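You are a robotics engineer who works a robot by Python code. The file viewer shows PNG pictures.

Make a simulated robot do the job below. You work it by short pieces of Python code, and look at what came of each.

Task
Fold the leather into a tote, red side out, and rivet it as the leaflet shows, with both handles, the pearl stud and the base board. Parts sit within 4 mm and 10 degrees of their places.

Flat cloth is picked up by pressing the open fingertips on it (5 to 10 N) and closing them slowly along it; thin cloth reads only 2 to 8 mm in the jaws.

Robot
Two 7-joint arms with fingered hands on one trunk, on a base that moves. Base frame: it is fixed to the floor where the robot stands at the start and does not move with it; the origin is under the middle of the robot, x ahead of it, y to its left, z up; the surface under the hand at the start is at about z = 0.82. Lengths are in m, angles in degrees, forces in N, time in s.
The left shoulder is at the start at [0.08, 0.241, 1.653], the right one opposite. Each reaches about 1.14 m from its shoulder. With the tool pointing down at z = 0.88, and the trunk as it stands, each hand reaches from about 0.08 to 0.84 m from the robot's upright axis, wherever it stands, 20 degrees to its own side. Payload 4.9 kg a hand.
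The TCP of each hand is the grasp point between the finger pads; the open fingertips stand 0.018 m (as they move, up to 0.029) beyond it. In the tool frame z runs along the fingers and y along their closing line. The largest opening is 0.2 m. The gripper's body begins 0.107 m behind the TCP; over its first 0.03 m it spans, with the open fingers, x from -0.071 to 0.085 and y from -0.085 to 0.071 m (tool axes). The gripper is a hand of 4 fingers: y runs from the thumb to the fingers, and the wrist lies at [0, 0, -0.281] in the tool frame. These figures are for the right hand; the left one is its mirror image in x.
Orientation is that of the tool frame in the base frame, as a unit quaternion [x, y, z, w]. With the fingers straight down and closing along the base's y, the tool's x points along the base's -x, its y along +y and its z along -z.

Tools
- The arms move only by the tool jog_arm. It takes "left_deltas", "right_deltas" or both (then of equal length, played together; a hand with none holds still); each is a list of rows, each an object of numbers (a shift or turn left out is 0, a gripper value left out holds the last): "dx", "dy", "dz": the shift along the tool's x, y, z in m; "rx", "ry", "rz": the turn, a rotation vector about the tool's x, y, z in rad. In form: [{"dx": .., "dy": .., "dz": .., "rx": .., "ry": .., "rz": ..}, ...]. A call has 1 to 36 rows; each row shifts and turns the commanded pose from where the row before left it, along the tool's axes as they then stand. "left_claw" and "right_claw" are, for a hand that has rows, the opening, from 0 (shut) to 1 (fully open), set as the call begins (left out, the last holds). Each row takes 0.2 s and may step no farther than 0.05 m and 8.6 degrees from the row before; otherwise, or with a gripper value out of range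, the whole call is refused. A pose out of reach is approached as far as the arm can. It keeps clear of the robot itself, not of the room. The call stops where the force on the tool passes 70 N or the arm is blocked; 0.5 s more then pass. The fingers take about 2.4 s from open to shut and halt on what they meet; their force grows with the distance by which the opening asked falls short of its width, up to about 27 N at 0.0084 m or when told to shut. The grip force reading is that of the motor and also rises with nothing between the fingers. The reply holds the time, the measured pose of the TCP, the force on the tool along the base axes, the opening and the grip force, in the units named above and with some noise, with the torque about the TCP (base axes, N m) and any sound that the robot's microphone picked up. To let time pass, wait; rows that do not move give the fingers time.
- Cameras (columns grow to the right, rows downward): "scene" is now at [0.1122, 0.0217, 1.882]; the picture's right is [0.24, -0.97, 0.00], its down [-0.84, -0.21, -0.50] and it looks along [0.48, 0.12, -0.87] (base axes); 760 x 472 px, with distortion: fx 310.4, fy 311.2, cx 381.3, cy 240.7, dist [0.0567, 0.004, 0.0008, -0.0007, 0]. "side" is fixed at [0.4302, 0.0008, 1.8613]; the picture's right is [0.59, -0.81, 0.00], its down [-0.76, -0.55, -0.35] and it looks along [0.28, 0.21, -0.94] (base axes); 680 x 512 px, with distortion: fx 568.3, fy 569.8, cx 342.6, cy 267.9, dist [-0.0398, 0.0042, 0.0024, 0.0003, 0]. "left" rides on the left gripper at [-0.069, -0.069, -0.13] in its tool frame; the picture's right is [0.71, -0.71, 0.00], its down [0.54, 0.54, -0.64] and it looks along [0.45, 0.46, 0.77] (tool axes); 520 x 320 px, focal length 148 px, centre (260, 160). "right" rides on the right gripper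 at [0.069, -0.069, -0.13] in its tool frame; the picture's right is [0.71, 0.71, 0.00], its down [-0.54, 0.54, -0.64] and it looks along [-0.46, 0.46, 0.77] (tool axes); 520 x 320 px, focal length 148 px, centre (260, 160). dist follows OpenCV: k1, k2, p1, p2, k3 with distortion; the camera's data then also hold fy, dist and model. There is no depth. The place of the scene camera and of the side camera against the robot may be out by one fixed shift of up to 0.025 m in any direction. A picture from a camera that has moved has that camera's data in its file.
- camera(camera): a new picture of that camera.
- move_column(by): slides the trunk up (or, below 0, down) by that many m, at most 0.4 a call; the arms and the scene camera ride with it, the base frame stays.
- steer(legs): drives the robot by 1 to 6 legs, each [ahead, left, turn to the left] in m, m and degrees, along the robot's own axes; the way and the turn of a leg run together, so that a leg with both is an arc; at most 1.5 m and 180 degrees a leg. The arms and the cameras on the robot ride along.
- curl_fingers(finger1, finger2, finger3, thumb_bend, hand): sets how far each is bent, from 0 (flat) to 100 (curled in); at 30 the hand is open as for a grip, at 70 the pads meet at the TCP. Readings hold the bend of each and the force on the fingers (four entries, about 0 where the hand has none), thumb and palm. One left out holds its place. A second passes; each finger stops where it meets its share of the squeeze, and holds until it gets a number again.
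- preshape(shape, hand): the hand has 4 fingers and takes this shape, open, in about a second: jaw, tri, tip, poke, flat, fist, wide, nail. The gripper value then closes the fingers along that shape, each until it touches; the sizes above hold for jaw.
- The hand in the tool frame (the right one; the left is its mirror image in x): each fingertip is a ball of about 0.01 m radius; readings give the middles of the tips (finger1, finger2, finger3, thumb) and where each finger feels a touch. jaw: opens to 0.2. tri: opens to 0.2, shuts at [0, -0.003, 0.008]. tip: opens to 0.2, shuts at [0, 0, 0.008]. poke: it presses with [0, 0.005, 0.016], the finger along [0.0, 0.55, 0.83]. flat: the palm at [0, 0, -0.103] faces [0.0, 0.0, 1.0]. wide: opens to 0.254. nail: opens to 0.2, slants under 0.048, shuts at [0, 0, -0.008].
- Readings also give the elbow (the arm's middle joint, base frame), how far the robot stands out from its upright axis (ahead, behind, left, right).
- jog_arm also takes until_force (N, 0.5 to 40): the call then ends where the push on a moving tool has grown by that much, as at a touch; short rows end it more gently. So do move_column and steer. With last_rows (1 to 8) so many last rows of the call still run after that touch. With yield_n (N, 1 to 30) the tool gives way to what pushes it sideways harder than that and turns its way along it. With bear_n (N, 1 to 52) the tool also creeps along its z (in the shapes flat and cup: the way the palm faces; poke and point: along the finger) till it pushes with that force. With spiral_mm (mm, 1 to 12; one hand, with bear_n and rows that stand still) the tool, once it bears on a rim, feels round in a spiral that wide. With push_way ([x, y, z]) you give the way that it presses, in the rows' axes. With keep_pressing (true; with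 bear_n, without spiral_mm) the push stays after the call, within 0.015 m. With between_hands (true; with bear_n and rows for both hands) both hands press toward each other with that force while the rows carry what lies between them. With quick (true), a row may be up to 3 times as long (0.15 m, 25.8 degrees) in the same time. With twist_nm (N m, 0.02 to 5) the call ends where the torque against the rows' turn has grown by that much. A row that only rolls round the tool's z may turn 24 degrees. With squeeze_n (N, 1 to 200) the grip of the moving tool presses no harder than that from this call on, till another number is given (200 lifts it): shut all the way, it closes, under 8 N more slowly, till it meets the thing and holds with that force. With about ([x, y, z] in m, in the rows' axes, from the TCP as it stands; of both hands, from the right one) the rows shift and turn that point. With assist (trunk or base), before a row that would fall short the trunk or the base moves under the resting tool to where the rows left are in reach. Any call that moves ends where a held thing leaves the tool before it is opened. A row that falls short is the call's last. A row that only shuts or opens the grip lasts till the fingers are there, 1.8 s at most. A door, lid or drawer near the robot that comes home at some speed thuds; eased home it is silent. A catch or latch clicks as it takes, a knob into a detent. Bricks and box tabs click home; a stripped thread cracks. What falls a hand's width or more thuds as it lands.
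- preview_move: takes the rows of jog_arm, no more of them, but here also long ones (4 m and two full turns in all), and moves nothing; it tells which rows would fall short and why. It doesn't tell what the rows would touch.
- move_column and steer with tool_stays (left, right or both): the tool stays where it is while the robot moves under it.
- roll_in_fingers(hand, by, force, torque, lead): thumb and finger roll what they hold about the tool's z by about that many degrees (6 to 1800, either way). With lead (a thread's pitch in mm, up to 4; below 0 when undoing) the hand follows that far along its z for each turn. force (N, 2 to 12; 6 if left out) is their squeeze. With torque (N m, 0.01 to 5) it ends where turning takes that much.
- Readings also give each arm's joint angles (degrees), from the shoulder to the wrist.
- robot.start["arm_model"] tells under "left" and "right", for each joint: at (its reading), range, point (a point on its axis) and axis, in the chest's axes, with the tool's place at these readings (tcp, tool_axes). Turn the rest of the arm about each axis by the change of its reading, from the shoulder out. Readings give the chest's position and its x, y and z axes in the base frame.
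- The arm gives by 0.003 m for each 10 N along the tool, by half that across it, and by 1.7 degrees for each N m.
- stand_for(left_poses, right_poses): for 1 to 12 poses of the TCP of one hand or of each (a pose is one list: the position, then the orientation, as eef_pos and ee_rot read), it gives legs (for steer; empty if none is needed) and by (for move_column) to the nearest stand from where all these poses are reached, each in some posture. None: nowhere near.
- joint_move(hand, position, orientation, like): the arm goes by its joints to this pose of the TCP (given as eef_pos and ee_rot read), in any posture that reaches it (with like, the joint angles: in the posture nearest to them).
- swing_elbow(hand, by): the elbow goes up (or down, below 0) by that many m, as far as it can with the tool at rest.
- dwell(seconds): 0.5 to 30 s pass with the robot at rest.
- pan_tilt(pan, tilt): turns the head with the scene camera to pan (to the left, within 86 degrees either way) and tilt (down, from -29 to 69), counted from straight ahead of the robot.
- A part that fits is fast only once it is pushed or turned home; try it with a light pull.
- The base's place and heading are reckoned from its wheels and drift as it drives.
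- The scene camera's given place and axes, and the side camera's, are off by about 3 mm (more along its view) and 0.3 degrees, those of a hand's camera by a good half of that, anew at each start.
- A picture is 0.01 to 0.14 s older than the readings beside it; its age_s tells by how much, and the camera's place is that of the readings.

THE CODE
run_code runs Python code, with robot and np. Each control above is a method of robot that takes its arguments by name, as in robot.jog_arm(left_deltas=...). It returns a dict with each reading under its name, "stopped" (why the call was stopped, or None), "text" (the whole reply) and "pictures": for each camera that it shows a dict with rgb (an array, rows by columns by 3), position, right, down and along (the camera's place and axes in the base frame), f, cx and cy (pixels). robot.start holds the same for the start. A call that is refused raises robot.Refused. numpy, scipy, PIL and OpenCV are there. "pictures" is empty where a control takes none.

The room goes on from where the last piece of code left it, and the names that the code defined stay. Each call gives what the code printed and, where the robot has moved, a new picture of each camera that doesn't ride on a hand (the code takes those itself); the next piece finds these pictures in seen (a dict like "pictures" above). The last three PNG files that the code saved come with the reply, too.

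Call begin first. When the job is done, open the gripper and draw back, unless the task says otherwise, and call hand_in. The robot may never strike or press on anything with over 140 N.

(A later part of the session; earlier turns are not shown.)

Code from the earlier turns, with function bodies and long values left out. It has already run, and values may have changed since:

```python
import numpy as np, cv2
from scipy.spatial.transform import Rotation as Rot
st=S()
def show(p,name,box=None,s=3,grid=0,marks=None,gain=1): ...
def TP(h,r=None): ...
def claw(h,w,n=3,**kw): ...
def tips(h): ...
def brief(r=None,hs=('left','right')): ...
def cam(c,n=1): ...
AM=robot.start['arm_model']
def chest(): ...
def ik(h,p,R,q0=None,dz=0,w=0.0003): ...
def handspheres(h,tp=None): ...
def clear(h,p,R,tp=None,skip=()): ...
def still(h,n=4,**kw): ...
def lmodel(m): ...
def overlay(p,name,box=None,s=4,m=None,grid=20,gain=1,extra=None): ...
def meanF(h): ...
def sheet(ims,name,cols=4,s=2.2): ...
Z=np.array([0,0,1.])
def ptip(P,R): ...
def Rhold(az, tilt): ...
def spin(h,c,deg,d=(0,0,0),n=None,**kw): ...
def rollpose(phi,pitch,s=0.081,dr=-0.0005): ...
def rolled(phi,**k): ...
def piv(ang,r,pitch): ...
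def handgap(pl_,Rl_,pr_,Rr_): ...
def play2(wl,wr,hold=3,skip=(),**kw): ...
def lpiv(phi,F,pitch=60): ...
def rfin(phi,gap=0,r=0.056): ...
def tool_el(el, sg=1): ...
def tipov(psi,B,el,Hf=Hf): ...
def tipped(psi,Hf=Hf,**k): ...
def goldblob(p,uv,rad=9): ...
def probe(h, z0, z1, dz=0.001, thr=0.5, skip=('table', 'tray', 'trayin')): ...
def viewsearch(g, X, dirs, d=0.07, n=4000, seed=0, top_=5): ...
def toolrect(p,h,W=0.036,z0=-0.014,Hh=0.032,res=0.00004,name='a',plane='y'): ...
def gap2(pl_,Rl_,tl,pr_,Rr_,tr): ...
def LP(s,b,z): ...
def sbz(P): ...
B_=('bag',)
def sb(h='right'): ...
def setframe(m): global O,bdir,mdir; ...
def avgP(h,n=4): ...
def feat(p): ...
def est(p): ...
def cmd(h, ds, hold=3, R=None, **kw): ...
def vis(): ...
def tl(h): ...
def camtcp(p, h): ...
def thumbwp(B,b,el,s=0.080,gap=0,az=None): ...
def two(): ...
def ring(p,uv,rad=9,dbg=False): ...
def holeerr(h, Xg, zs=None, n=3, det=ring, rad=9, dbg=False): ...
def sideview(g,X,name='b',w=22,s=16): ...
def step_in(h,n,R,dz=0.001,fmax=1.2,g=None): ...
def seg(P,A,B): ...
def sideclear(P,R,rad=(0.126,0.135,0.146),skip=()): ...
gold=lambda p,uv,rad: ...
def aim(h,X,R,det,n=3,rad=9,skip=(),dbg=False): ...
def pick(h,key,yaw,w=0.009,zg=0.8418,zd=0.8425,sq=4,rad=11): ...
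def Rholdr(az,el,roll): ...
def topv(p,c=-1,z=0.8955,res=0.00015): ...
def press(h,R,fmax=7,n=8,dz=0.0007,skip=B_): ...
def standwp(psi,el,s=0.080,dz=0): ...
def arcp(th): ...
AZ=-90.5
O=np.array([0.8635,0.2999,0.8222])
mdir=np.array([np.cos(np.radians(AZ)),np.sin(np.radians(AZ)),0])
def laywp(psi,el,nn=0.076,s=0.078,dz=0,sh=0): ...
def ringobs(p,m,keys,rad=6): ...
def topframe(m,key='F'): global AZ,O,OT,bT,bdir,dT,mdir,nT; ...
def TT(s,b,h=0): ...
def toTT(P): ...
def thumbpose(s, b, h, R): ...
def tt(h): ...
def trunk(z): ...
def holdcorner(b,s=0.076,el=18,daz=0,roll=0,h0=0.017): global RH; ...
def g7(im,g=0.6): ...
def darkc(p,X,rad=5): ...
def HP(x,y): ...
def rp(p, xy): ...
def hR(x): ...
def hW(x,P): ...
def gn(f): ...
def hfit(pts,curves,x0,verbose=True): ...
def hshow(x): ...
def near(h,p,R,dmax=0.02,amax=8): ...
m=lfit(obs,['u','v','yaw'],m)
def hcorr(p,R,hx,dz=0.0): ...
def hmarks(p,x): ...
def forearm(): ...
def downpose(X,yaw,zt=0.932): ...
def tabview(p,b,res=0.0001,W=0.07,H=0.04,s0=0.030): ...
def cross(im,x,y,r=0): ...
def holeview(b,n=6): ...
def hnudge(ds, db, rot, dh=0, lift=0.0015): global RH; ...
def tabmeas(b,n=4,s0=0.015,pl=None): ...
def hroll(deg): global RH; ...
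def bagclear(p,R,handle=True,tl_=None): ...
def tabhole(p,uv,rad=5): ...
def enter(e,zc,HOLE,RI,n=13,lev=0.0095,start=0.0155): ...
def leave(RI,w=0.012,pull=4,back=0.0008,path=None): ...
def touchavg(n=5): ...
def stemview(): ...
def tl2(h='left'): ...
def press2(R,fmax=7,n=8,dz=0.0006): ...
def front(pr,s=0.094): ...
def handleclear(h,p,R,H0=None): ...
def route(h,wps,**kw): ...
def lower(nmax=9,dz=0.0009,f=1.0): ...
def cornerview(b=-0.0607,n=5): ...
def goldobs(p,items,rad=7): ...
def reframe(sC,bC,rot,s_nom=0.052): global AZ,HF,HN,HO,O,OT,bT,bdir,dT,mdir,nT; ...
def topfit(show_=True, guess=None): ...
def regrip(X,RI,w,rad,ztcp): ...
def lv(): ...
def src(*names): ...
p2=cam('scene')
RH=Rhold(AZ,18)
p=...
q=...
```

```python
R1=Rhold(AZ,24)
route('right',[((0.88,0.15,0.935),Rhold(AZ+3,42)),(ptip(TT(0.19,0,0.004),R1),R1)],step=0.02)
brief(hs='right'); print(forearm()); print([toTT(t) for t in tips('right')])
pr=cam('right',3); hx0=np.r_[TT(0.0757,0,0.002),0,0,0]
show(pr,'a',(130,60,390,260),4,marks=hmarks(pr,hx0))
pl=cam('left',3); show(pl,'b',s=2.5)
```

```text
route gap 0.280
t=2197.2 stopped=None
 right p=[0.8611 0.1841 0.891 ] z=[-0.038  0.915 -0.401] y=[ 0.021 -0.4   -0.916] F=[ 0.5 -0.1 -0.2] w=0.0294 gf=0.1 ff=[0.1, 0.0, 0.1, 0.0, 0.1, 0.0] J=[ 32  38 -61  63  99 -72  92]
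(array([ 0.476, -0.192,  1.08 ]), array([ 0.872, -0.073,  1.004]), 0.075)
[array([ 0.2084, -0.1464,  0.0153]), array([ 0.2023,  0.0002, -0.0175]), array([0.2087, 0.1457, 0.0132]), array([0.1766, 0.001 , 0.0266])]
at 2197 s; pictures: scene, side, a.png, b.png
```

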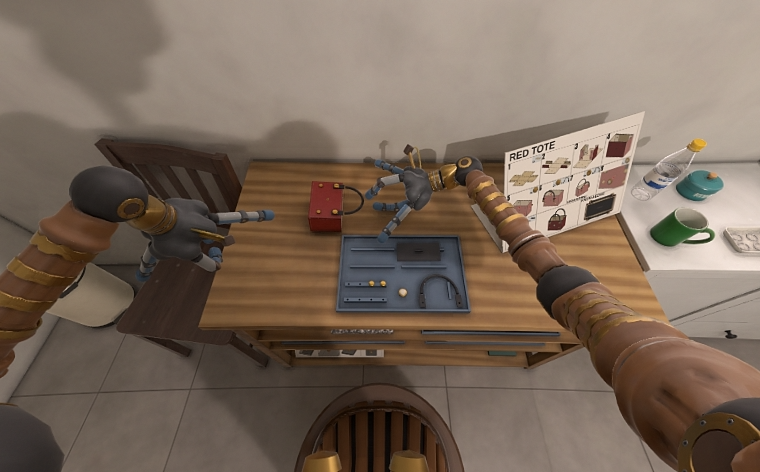

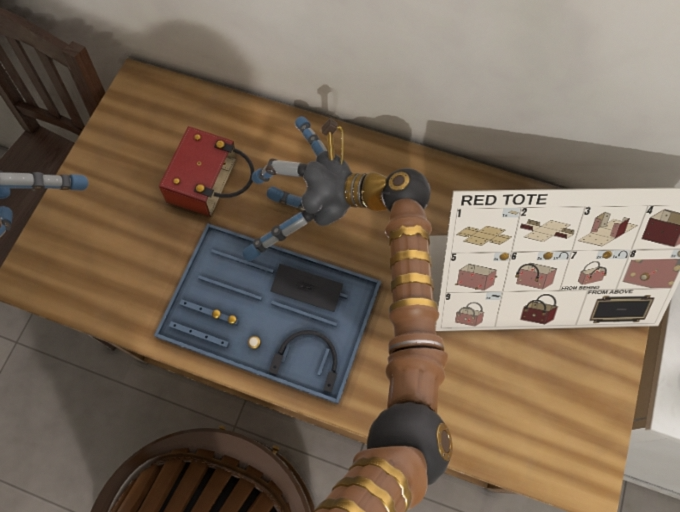

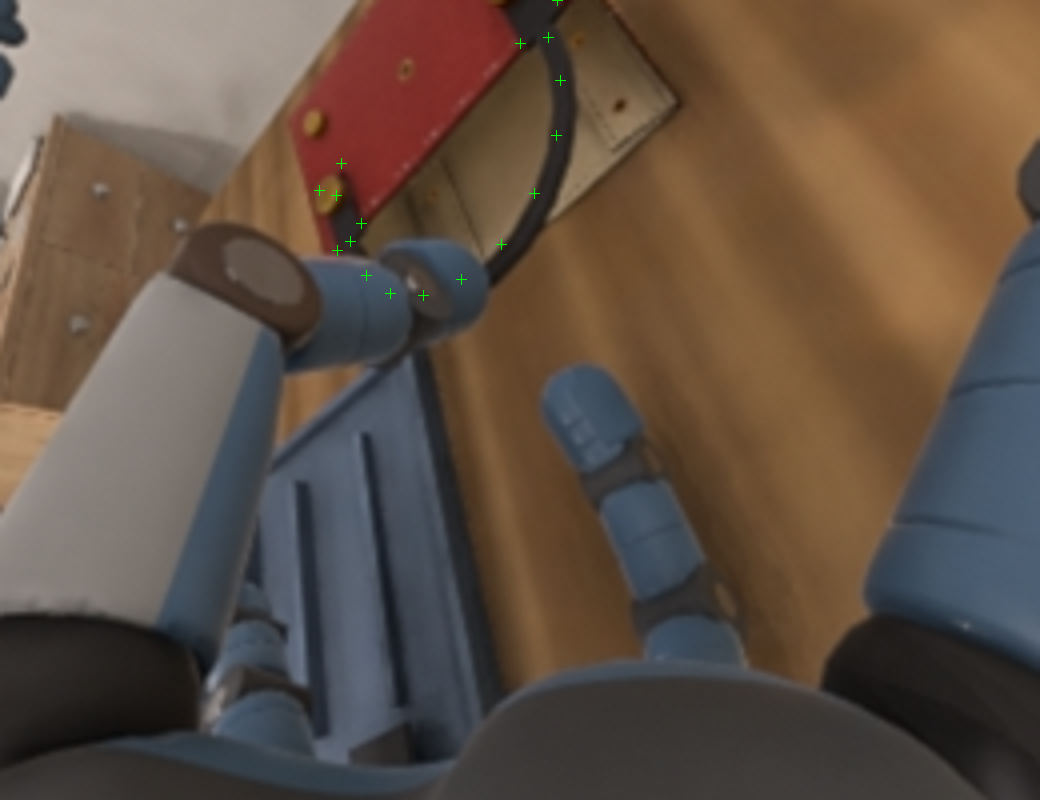

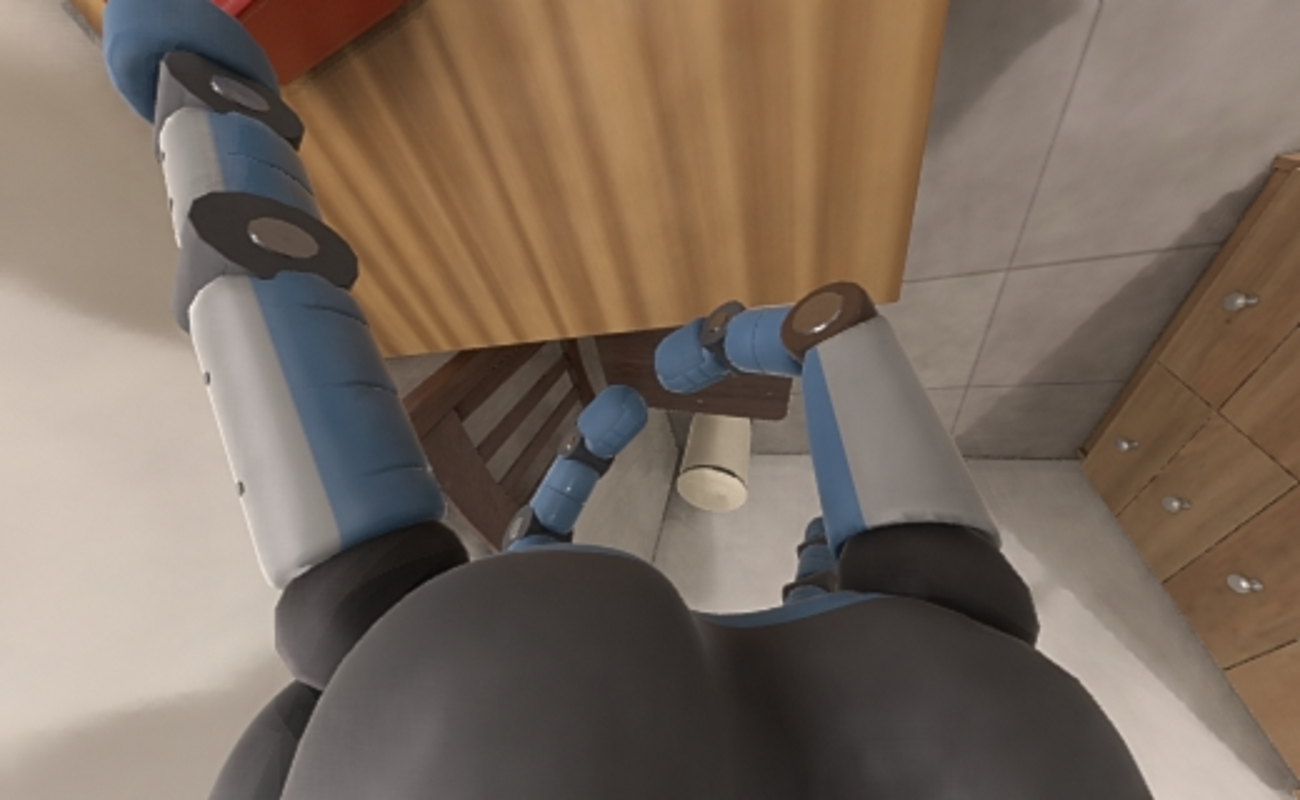

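```python
RH=Rhold(AZ,18); R2=Rhold(AZ,20)
route('right',[(ptip(TT(0.178,0,0.0),R2),R2),(ptip(TT(0.14,0,-0.001),RH),RH),(ptip(TT(0.115,0,-0.0013),RH),RH)],step=0.012,skip=B_); tl2('right')
route('right',[(ptip(TT(0.080,0,-0.0013),RH),RH)],step=0.008,skip=B_); tl2('right'); print([toTT(t) for t in tips('right')])
pr=cam('right',3); show(pr,'a',(130,60,390,260),4,marks=hmarks(pr,hx0))
```

```text
route gap 0.216
z 0.8919 [0.8574 0.2597] F [0.1 0.3 0.3] [0.0, 0.0, 0.0, 0.0, 0.0, 0.1] w 0.0294
route gap 0.186
z 0.8976 [0.8557 0.2941] F [-0.1  0.8  0.1] [0.0, 0.0, 0.1, 0.0, 0.1, 0.0] w 0.0294
[array([ 0.0989, -0.1456,  0.0087]), array([ 0.0895,  0.0011, -0.0228]), array([0.0987, 0.1465, 0.0077]), array([0.0683, 0.0018, 0.0237])]
at 2201 s; pictures: scene, side, a.png
```

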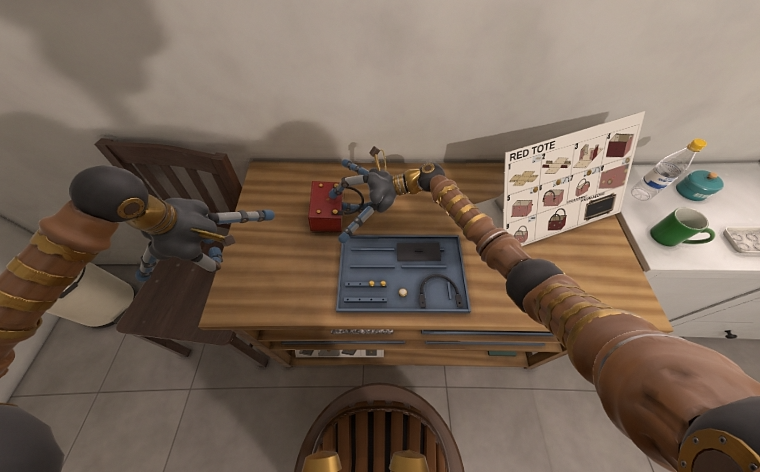

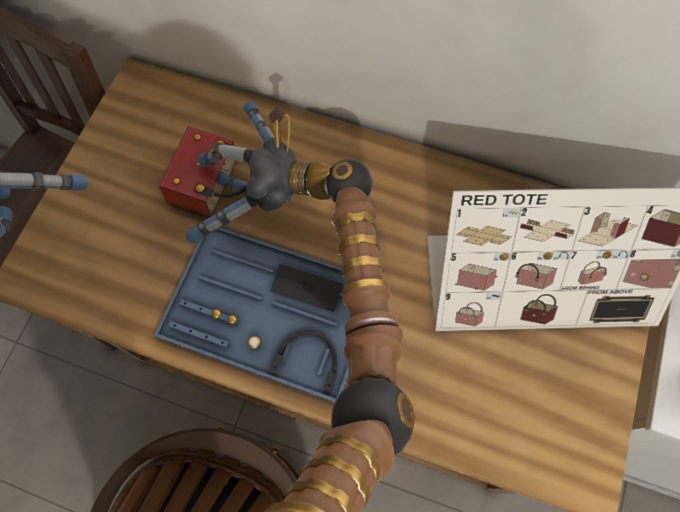

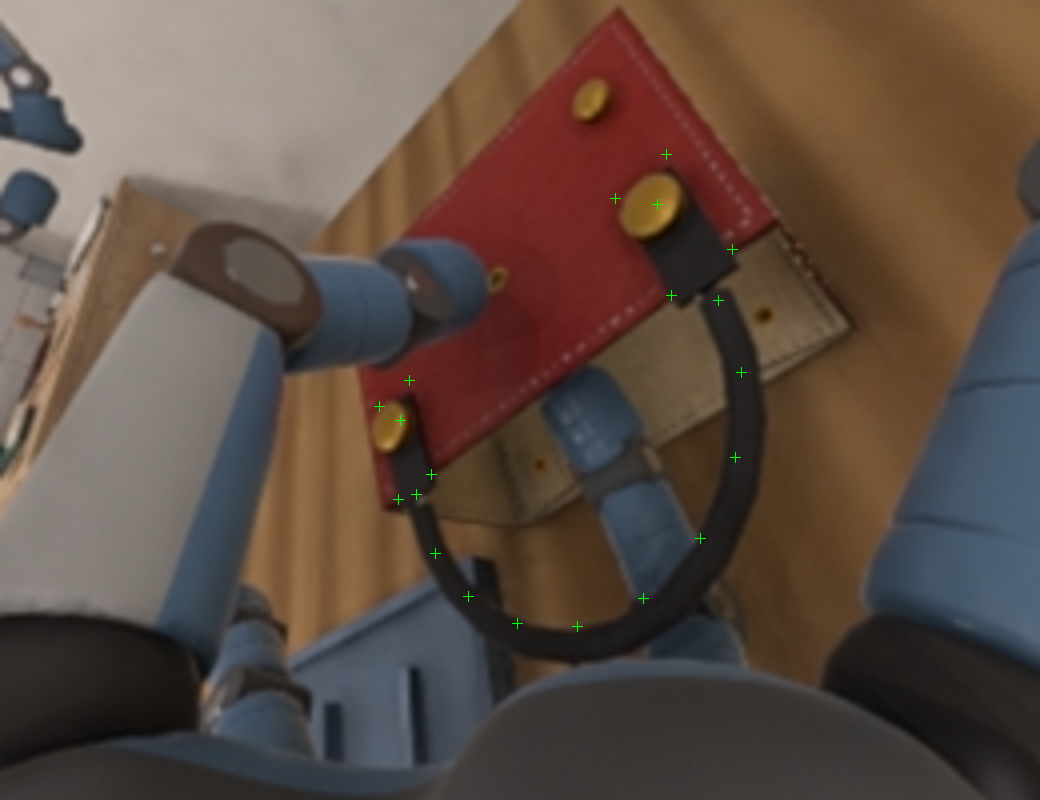

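```python
cmd('right',[-nT*0.0015-dT*0.001],R=RH,skip=B_)
claw('right',0,n=10,squeeze_n=6,skip=B_); tl('right'); print([toTT(t) for t in tips('right')], st.r['right_finger forces'])
pr=cam('right',3); show(pr,'a',(130,60,390,260),4,marks=hmarks(pr,hx0))
```

```text
z 0.8950 [0.8565 0.2929] F [-0.1  0.3  0.2] ff 5.1 5.1 w 0.0 touch [0.0004, 0.0022, 0.0057] [-0.0001, -0.0026, 0.011]
[array([ 0.0823, -0.1158, -0.0019]), array([ 0.085 ,  0.001 , -0.0107]), array([ 0.0829,  0.1185, -0.0012]), array([0.0766, 0.0002, 0.0066])] [0.0, 5.1, 0.0, 0.1, 5.1, 0.1]
at 2206 s; pictures: scene, side, a.png
```

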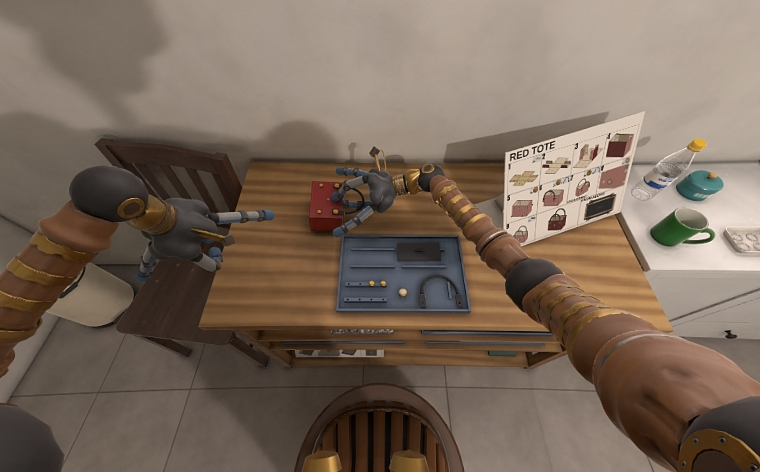

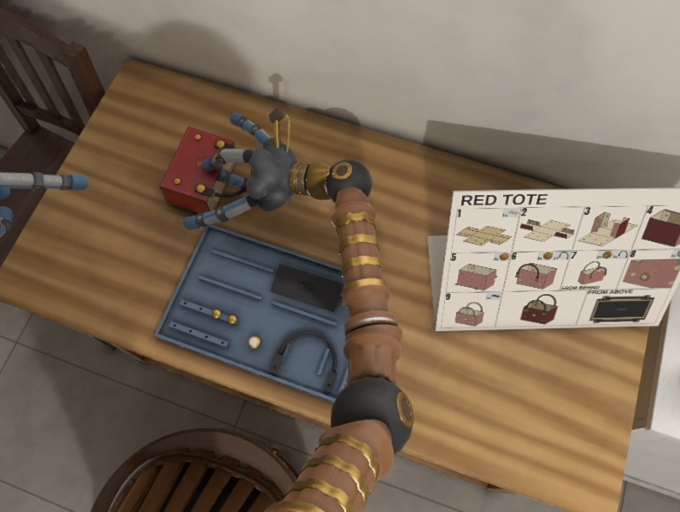

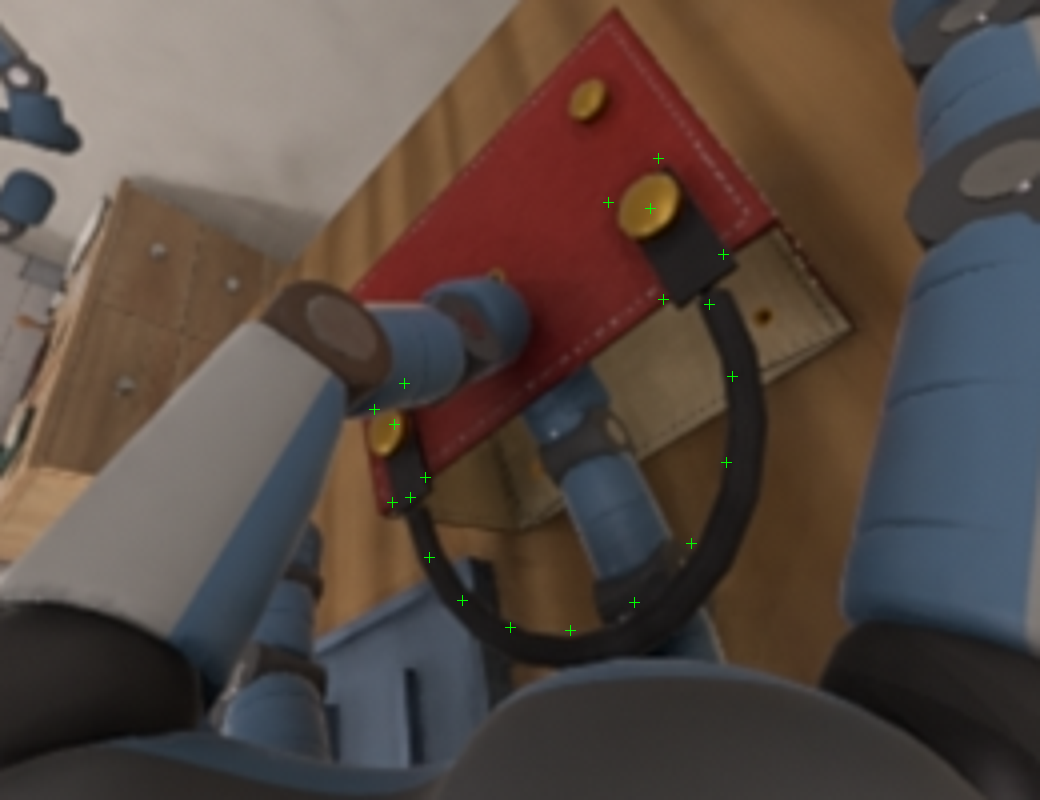

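```python
P0=TP('right')[0]+RH.apply([0,0,0.008]); print(P0)
def wp(dm,h,el): 
    R=Rhold(AZ,min(el,89.95)); return ptip(np.r_[P0[:2]+mdir[:2]*dm,0.82+h],R),R
route('right',[wp(0.0,0.083,26),wp(-0.004,0.091,34),wp(-0.010,0.099,42),wp(-0.015,0.105,50)],step=0.005,ang=3,skip=B_); tl('right')
ims=[cam('right',2)['rgb'][60:260,130:390]]
route('right',[wp(-0.02,0.109,60),wp(-0.024,0.111,70),wp(-0.024,0.114,80),wp(-0.024,0.122,89.95)],step=0.005,ang=3,skip=B_); tl('right'); brief(hs='right')
ims.append(cam('right',2)['rgb'][60:260,130:390]); sheet(ims,'a',cols=2,s=2.5)
```

```text
[0.8562 0.3005 0.8925]
route gap 0.147
z 0.9313 [0.8556 0.3103] F [ 0.1  0.3 -0.6] ff 4.9 4.3 w 0.0 touch [0.0003, 0.0016, 0.0078] [0.0, -0.0021, 0.0092]
route gap 0.113
z 0.9521 [0.8548 0.3242] F [ 0.1  0.4 -0.8] ff 5.3 5.0 w 0.0 touch [0.0006, 0.0013, 0.0069] [-0.0003, -0.0021, 0.0102]
t=2212.1 stopped=None
 right p=[0.8548 0.3242 0.9521] z=[-0.004 -0.001 -1.   ] y=[ 0.034 -0.999  0.001] F=[ 0.2  1.1 -0.6] w=0.0000 gf=6.2 ff=[0.0, 5.3, 0.0, 0.0, 5.0, 0.0] J=[  0  70 -82  64  68 -87 151]
at 2212 s; pictures: scene, side, a.png
```

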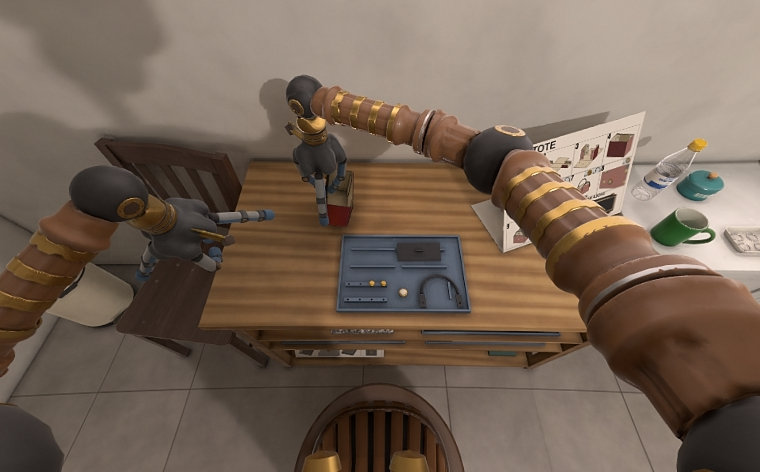

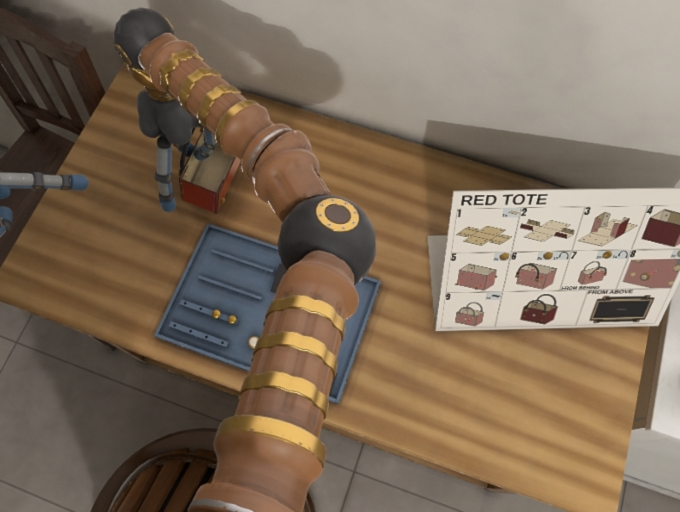

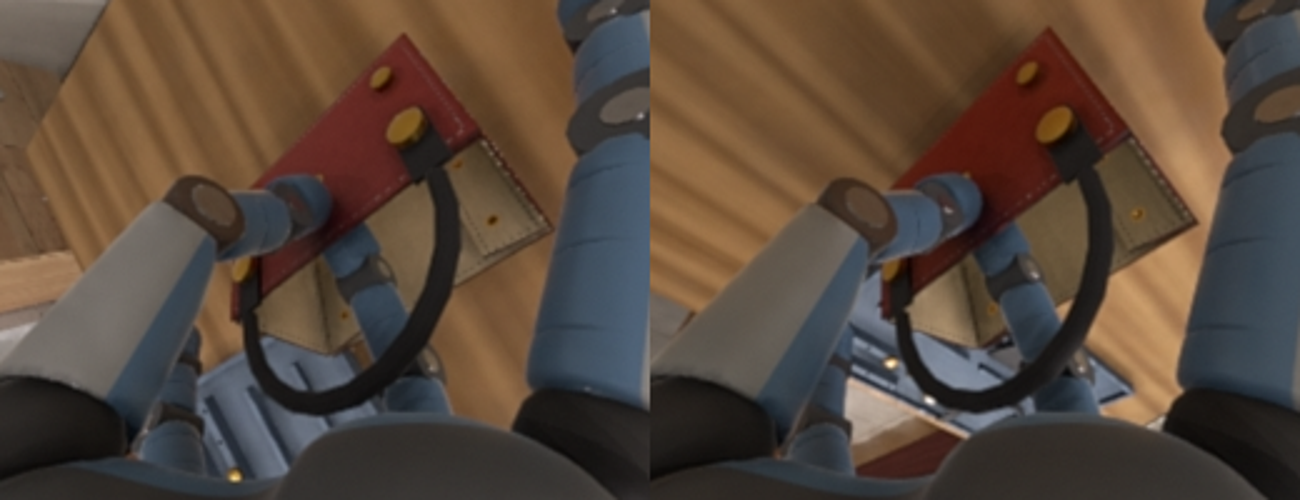

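```python
cmd('right',[(0,-0.006,0.004)]*3,skip=B_)
c=TP('right')[0]; spin('right',c,90,d=(0.002,-0.02,0),n=24,skip=B_); brief(hs='right'); ims=[cam('right',2)['rgb'][60:260,130:390]]
c=TP('right')[0]; spin('right',c,90,d=(0.002,-0.016,0),n=24,skip=B_); brief(hs='right'); tl('right')
pr=cam('right',3); ims.append(pr['rgb'][60:260,130:390]); sheet(ims,'a',cols=2,s=2.5)
```

```text
t=2219.6 stopped=None
 right p=[0.8571 0.2871 0.9639] z=[-0.001 -0.006 -1.   ] y=[ 1.     0.031 -0.001] F=[-0.  -0.5 -1.2] w=0.0000 gf=5.3 ff=[0.1, 5.4, 0.1, 0.0, 5.2, 0.0] J=[  5  74 -90  69  75 -85  63]
t=2225.6 stopped=None
 right p=[0.8588 0.2725 0.964 ] z=[ 0.004 -0.002 -1.   ] y=[-0.034  0.999 -0.003] F=[-0.1  0.  -1.3] w=0.0000 gf=6.0 ff=[0.0, 5.4, 0.1, 0.0, 5.0, 0.1] J=[  7  77 -95  71  79 -81 -26]
z 0.9640 [0.8588 0.2725] F [-0.2  0.2 -1.1] ff 5.4 5.0 w 0.0 touch [0.0004, 0.0007, 0.007] [0.0003, -0.0015, 0.0102]
at 2226 s; pictures: scene, side, a.png
```

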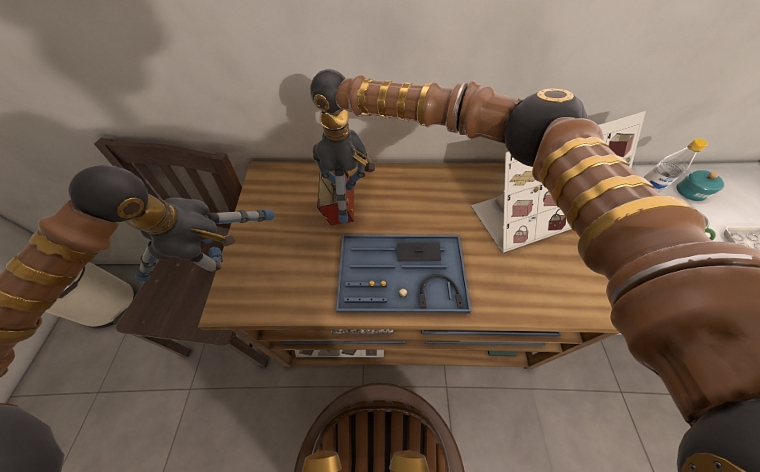

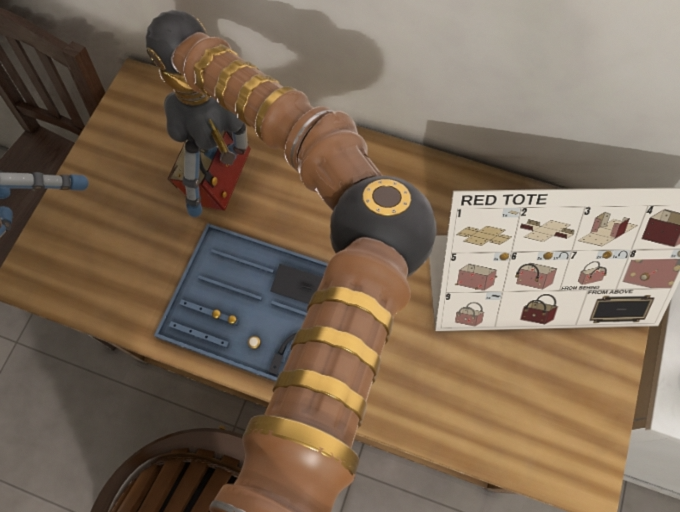

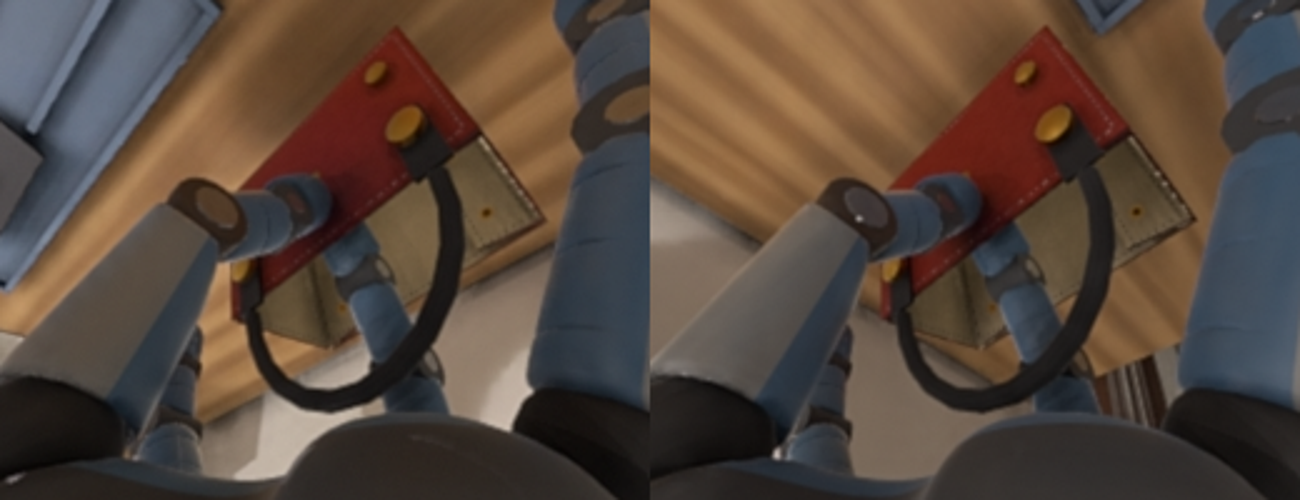

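```python
def Rel(el,az=None):
    az=AZ if az is None else az
    return Rhold(az,45)*Rot.from_euler('x',sgnx*(el-45),degrees=True)
sgnx=1
if (Rel(60)*Rhold(AZ,60).inv()).magnitude()>0.01: sgnx=-1
print((Rel(60)*Rhold(AZ,60).inv()).magnitude())
for vb in (0.32,0.345,0.37):
  for el in (95,100,105):
    R=Rel(el); q,e1,e2=ik('right',ptip((0.858,vb,0.902),R),R,q0=[0,70,-82,64,68,-87,151]); q2,f1,f2=ik('right',ptip((0.858,vb,0.902),R)-R.apply([0,0,0.09]),R,q0=q); print(vb,el,q.round(0),round(e1,4),round(e2,1),q2.round(0),round(f1,4))
print(np.array(AM['right']['range']))
C,r=handspheres('right'); 
for c_,r_ in zip(C,r): 
    if abs(c_[0])<0.02: print(c_.round(3),r_)
```

```text
5.551115123125783e-17
0.32 95 [ -5.  68. -84.  55.  66. -87. 149.] 0.0 0.0 [ -4.  73. -80.  61.  68. -94. 151.] 0.0
0.32 100 [ -9.  69. -84.  50.  65. -90. 148.] 0.0 0.0 [ -9.  74. -81.  55.  67. -97. 150.] 0.0
0.32 105 [-14.  70. -84.  44.  63. -92. 147.] 0.0 0.0 [-14.  75. -81.  47.  65. -99. 149.] 0.0
0.345 95 [ -9.  69. -83.  50.  67. -86. 148.] 0.0 0.0 [ -8.  74. -80.  56.  69. -93. 151.] 0.0
0.345 100 [-14.  70. -83.  44.  66. -88. 147.] 0.0 0.0 [-13.  75. -81.  49.  67. -96. 149.] 0.0
0.345 105 [-19.  71. -83.  36.  64. -91. 145.] 0.0 0.0 [-19.  76. -81.  40.  66. -97. 147.] 0.0
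0.37 95 [-14.  70. -83.  44.  68. -85. 146.] 0.0 0.0 [-12.  75. -80.  51.  69. -92. 150.] 0.0
0.37 100 [-19.  71. -83.  36.  67. -87. 145.] 0.0 0.0 [-18.  76. -81.  42.  68. -94. 147.] 0.0
0.37 105 [-26.  72. -83.  24.  66. -88. 141.] 0.0 0.0 [-25.  77. -81.  30.  67. -95. 143.] 0.0
[[-107.  107.]
 [ -66.  124.]
 [-147.  147.]
 [   2.  147.]
 [-164.  164.]
 [-115.  115.]
 [-172.  172.]]
[ 0.     0.057 -0.11 ] 0.014
[ 0.    0.05 -0.08] 0.012
[ 0.     0.042 -0.05 ] 0.012
[ 0.     0.035 -0.03 ] 0.011
[ 0.     0.029 -0.01 ] 0.011
[ 0.     0.019 -0.001] 0.0115
[0.    0.008 0.009] 0.0105
[ 0.     0.035 -0.135] 0.033
[ 0.    -0.057 -0.11 ] 0.014
[ 0.    -0.052 -0.079] 0.012
[ 0.    -0.046 -0.049] 0.012
[ 0.    -0.039 -0.03 ] 0.011
[ 0.    -0.031 -0.01 ] 0.011
[ 0.    -0.021 -0.001] 0.0115
[ 0.    -0.01   0.009] 0.0105
[ 0.    -0.035 -0.135] 0.033
[ 0.    0.   -0.15] 0.048
[ 0.   0.  -0.2] 0.035
[ 0.    0.   -0.24] 0.035
[ 0.     0.    -0.281] 0.048
at 2226 s; pictures: none, as the robot has not moved
```

```python
RS=Rhold(AZ+180,89.95); md2=-mdir
route('right',[((0.858,0.294,0.945),RS),((0.858,0.294,0.933),RS)],step=0.006,skip=B_); still('right',5,skip=B_); tl('right')
for i in range(4):
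    cmd('right',[(0,0,-0.0025)],R=RS,hold=5,skip=B_); tl('right')
pr=cam('right',3); show(pr,'a',(130,30,390,260),3)
```

```text
route gap 0.143
z 0.9334 [0.8576 0.2915] F [-0.1 -0.  -0.9] ff 5.3 5.0 w 0.0 touch [0.0001, 0.0017, 0.0074] [0.0001, -0.0023, 0.0093]
z 0.9304 [0.8597 0.2923] F [ 0.1 -0.1 -0.7] ff 5.3 4.9 w 0.0 touch [-0.0001, 0.001, 0.0075] [0.0005, -0.0021, 0.0107]
z 0.9266 [0.8586 0.2917] F [-0.  -0.  -0.9] ff 5.3 5.2 w 0.0 touch [0.0007, 0.0011, 0.0065] [-0.0001, -0.0022, 0.0096]
z 0.9249 [0.8595 0.2923] F [ 0.2 -0.  -0.8] ff 5.2 5.0 w 0.0 touch [-0.0002, 0.0007, 0.0069] [-0.0001, -0.0015, 0.0112]
z 0.9227 [0.8587 0.293 ] F [-0.2 -0.4 -0.1] ff 5.1 5.3 w 0.0 touch [0.0008, 0.0014, 0.0074] [0.0002, -0.0019, 0.0105]
at 2234 s; pictures: scene, side, a.png
```

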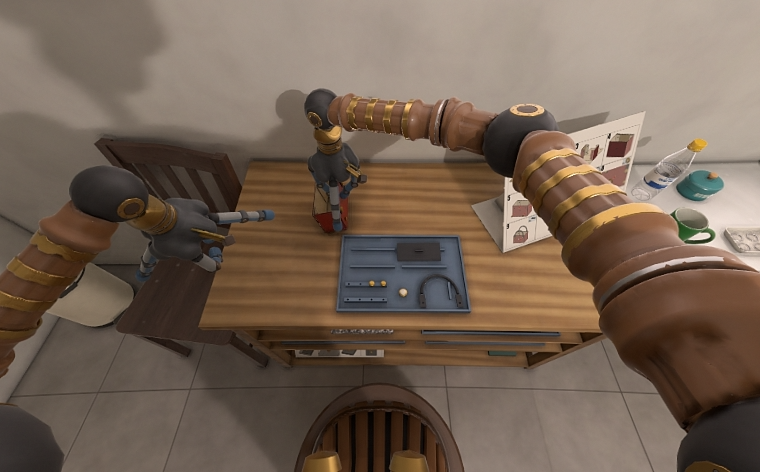

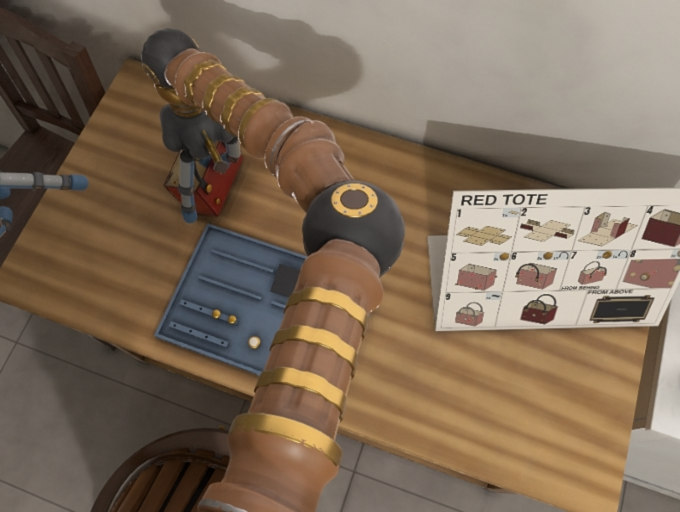

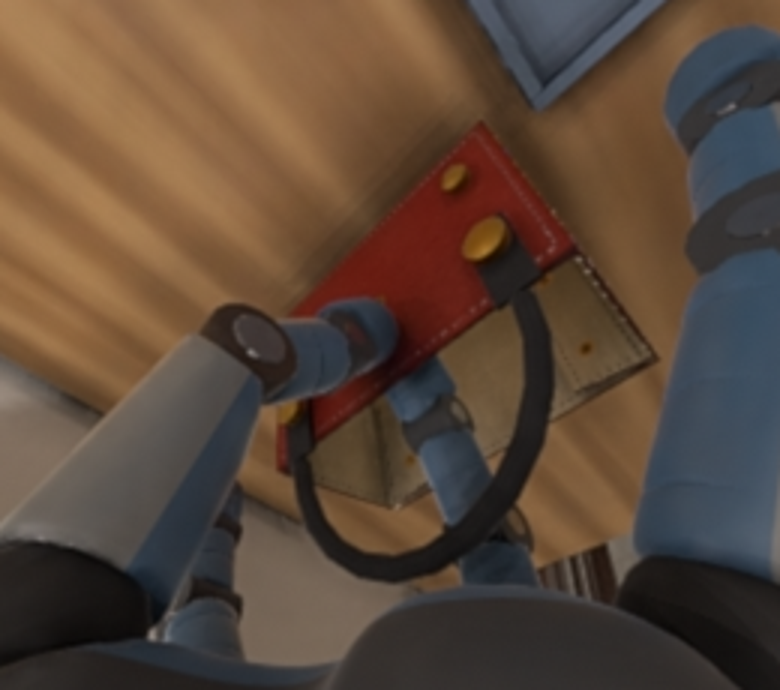

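```python
cmd('right',[mdir*0.003-Z*0.0019]*6,R=RS,hold=5,skip=B_); tl('right')
for i in range(3):
    if meanF('right')[2]>0.5: break
    cmd('right',[mdir*0.001-Z*0.001],R=RS,hold=5,skip=B_); tl('right')
claw('right',0.03,n=6,squeeze_n=200,skip=B_); tl2('right')
pr=cam('right',3); show(pr,'a',(130,30,390,260),3)
```

```text
z 0.9111 [0.8601 0.275 ] F [ 0.2 -0.1 -0.4] ff 5.0 5.1 w 0.0 touch [0.0002, 0.0003, 0.0083] [0.0001, -0.0021, 0.0084]
z 0.9096 [0.8598 0.2736] F [-0.1 -0.1 -0.4] ff 5.3 5.4 w 0.0 touch [0.0001, -0.0005, 0.0065] [-0.0007, -0.0022, 0.008]
z 0.9097 [0.8605 0.272 ] F [-0.2 -0.3 -0.2] ff 5.3 5.4 w 0.0005 touch [-0.0002, -0.0002, 0.0067] [0.0004, -0.0025, 0.0077]
z 0.9082 [0.8602 0.2712] F [-0.  -0.3 -0.2] ff 4.9 5.3 w 0.0001 touch [-0.0004, 0.0, 0.0074] [-0.0004, -0.0018, 0.0087]
z 0.9082 [0.8601 0.2714] F [-0.2 -0.2 -0. ] [0.1, 0.0, 0.1, 0.0, 0.0, 0.1] w 0.0302
at 2243 s; pictures: scene, side, a.png
```

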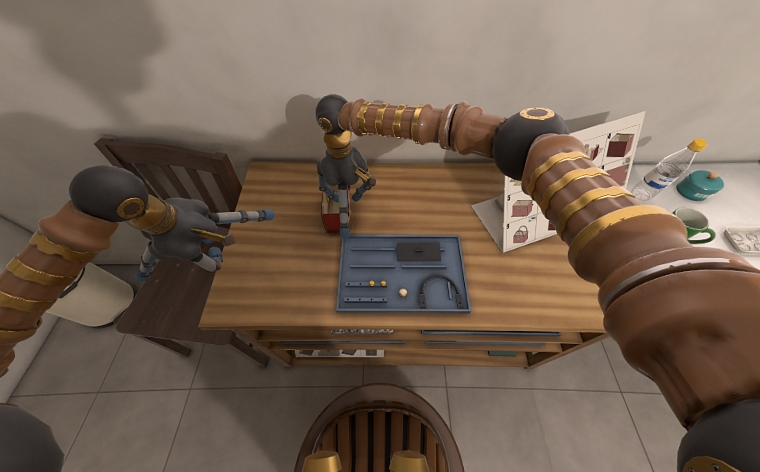

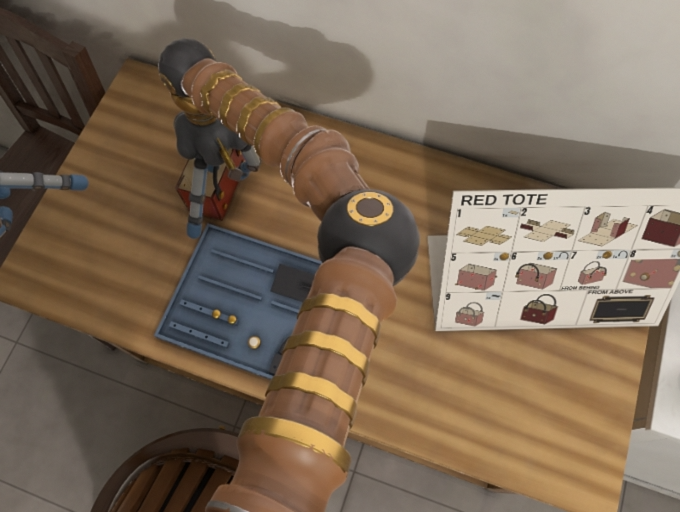

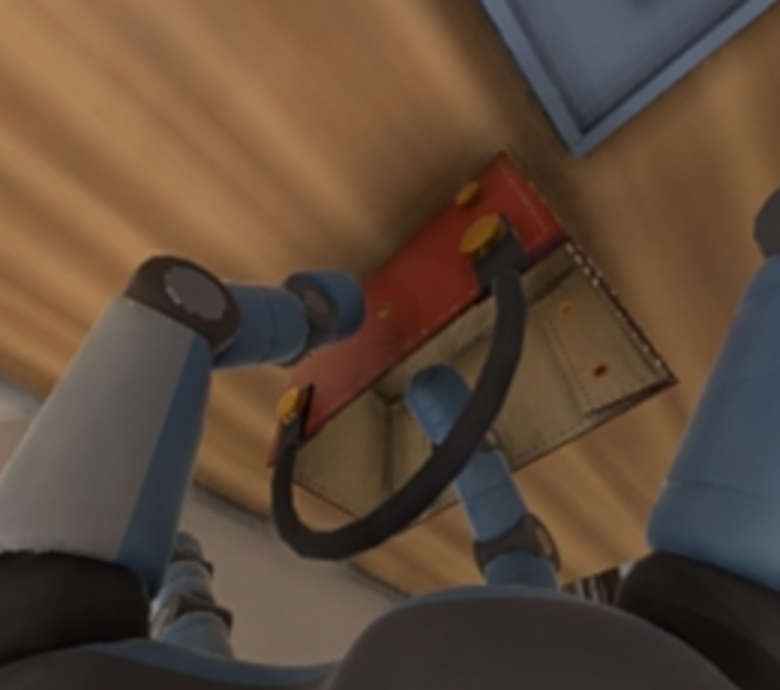

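```python
p,_=TP('right'); route('right',[(p+Z*0.05,RS),(p+Z*0.115,RS)],step=0.012,skip=B_); tl2('right')
pr0=cam('right',3)
c=TP('right')[0]; spin('right',c,-90,d=(0,0.03,0),n=12,skip=B_); pr1=cam('right',3)
c=TP('right')[0]; spin('right',c,-90,d=(0,0.03,0),n=12,skip=B_); brief(hs='right'); pr2=cam('right',3)
m=dict(m,u=0.859,v=0.307,yaw=90+2.3,z=0.8222,pitch=0,roll=0,F=90,B=90)
M=lmodel(m); print({k:np.round(v,3).tolist() for k,v in M[0].items()})
overlay(pr0,'a',(130,0,390,200),4,m=m); overlay(pr2,'b',(130,0,390,200),4,m=m); overlay(pr1,'c',(130,0,390,200),4,m=m)
```

```text
route gap 0.149
z 1.0229 [0.8597 0.271 ] F [0.1 0.2 0.4] [0.0, 0.0, 0.0, 0.0, 0.1, 0.0] w 0.0303
t=2251.7 stopped=None
 right p=[0.8592 0.3312 1.0221] z=[-0.006 -0.001 -1.   ] y=[ 0.04  -0.999  0.001] F=[-0.3  0.1 -0.1] w=0.0303 gf=0.1 ff=[0.1, 0.1, 0.0, 0.0, 0.1, 0.0] J=[  0  76 -84  66  75 -90 153]
{'F_LL': [0.81, 0.269, 0.85], 'F_LR': [0.911, 0.273, 0.85], 'F_UL': [0.81, 0.269, 0.898], 'F_UR': [0.911, 0.273, 0.898], 'F_C': [0.86, 0.271, 0.874], 'F_cL': [0.791, 0.268, 0.916], 'F_cR': [0.93, 0.274, 0.916], 'B_LL': [0.807, 0.341, 0.85], 'B_LR': [0.908, 0.345, 0.85], 'B_UL': [0.807, 0.341, 0.898], 'B_UR': [0.908, 0.345, 0.898], 'B_cL': [0.788, 0.34, 0.916], 'B_cR': [0.927, 0.346, 0.916], 'L_cB': [0.785, 0.337, 0.916], 'L_cF': [0.788, 0.271, 0.916], 'LF_L': [0.809, 0.272, 0.85], 'LF_U': [0.808, 0.272, 0.898], 'LF_cL': [0.822, 0.273, 0.835], 'LF_cU': [0.82, 0.273, 0.914], 'LB_L': [0.806, 0.338, 0.85], 'LB_U': [0.805, 0.338, 0.898], 'LB_cL': [0.82, 0.338, 0.835], 'LB_cU': [0.817, 0.338, 0.914], 'R_cB': [0.93, 0.343, 0.916], 'R_cF': [0.933, 0.277, 0.916], 'RF_L': [0.912, 0.278, 0.85], 'RF_U': [0.913, 0.278, 0.898], 'RF_cL': [0.898, 0.278, 0.835], 'RF_cU': [0.9, 0.278, 0.914], 'RB_L': [0.909, 0.341, 0.85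], 'RB_U': [0.91, 0.341, 0.898], 'RB_cL': [0.896, 0.34, 0.835], 'RB_cU': [0.898, 0.341, 0.914]}
at 2252 s; pictures: scene, side, a.png, b.png, c.png
```

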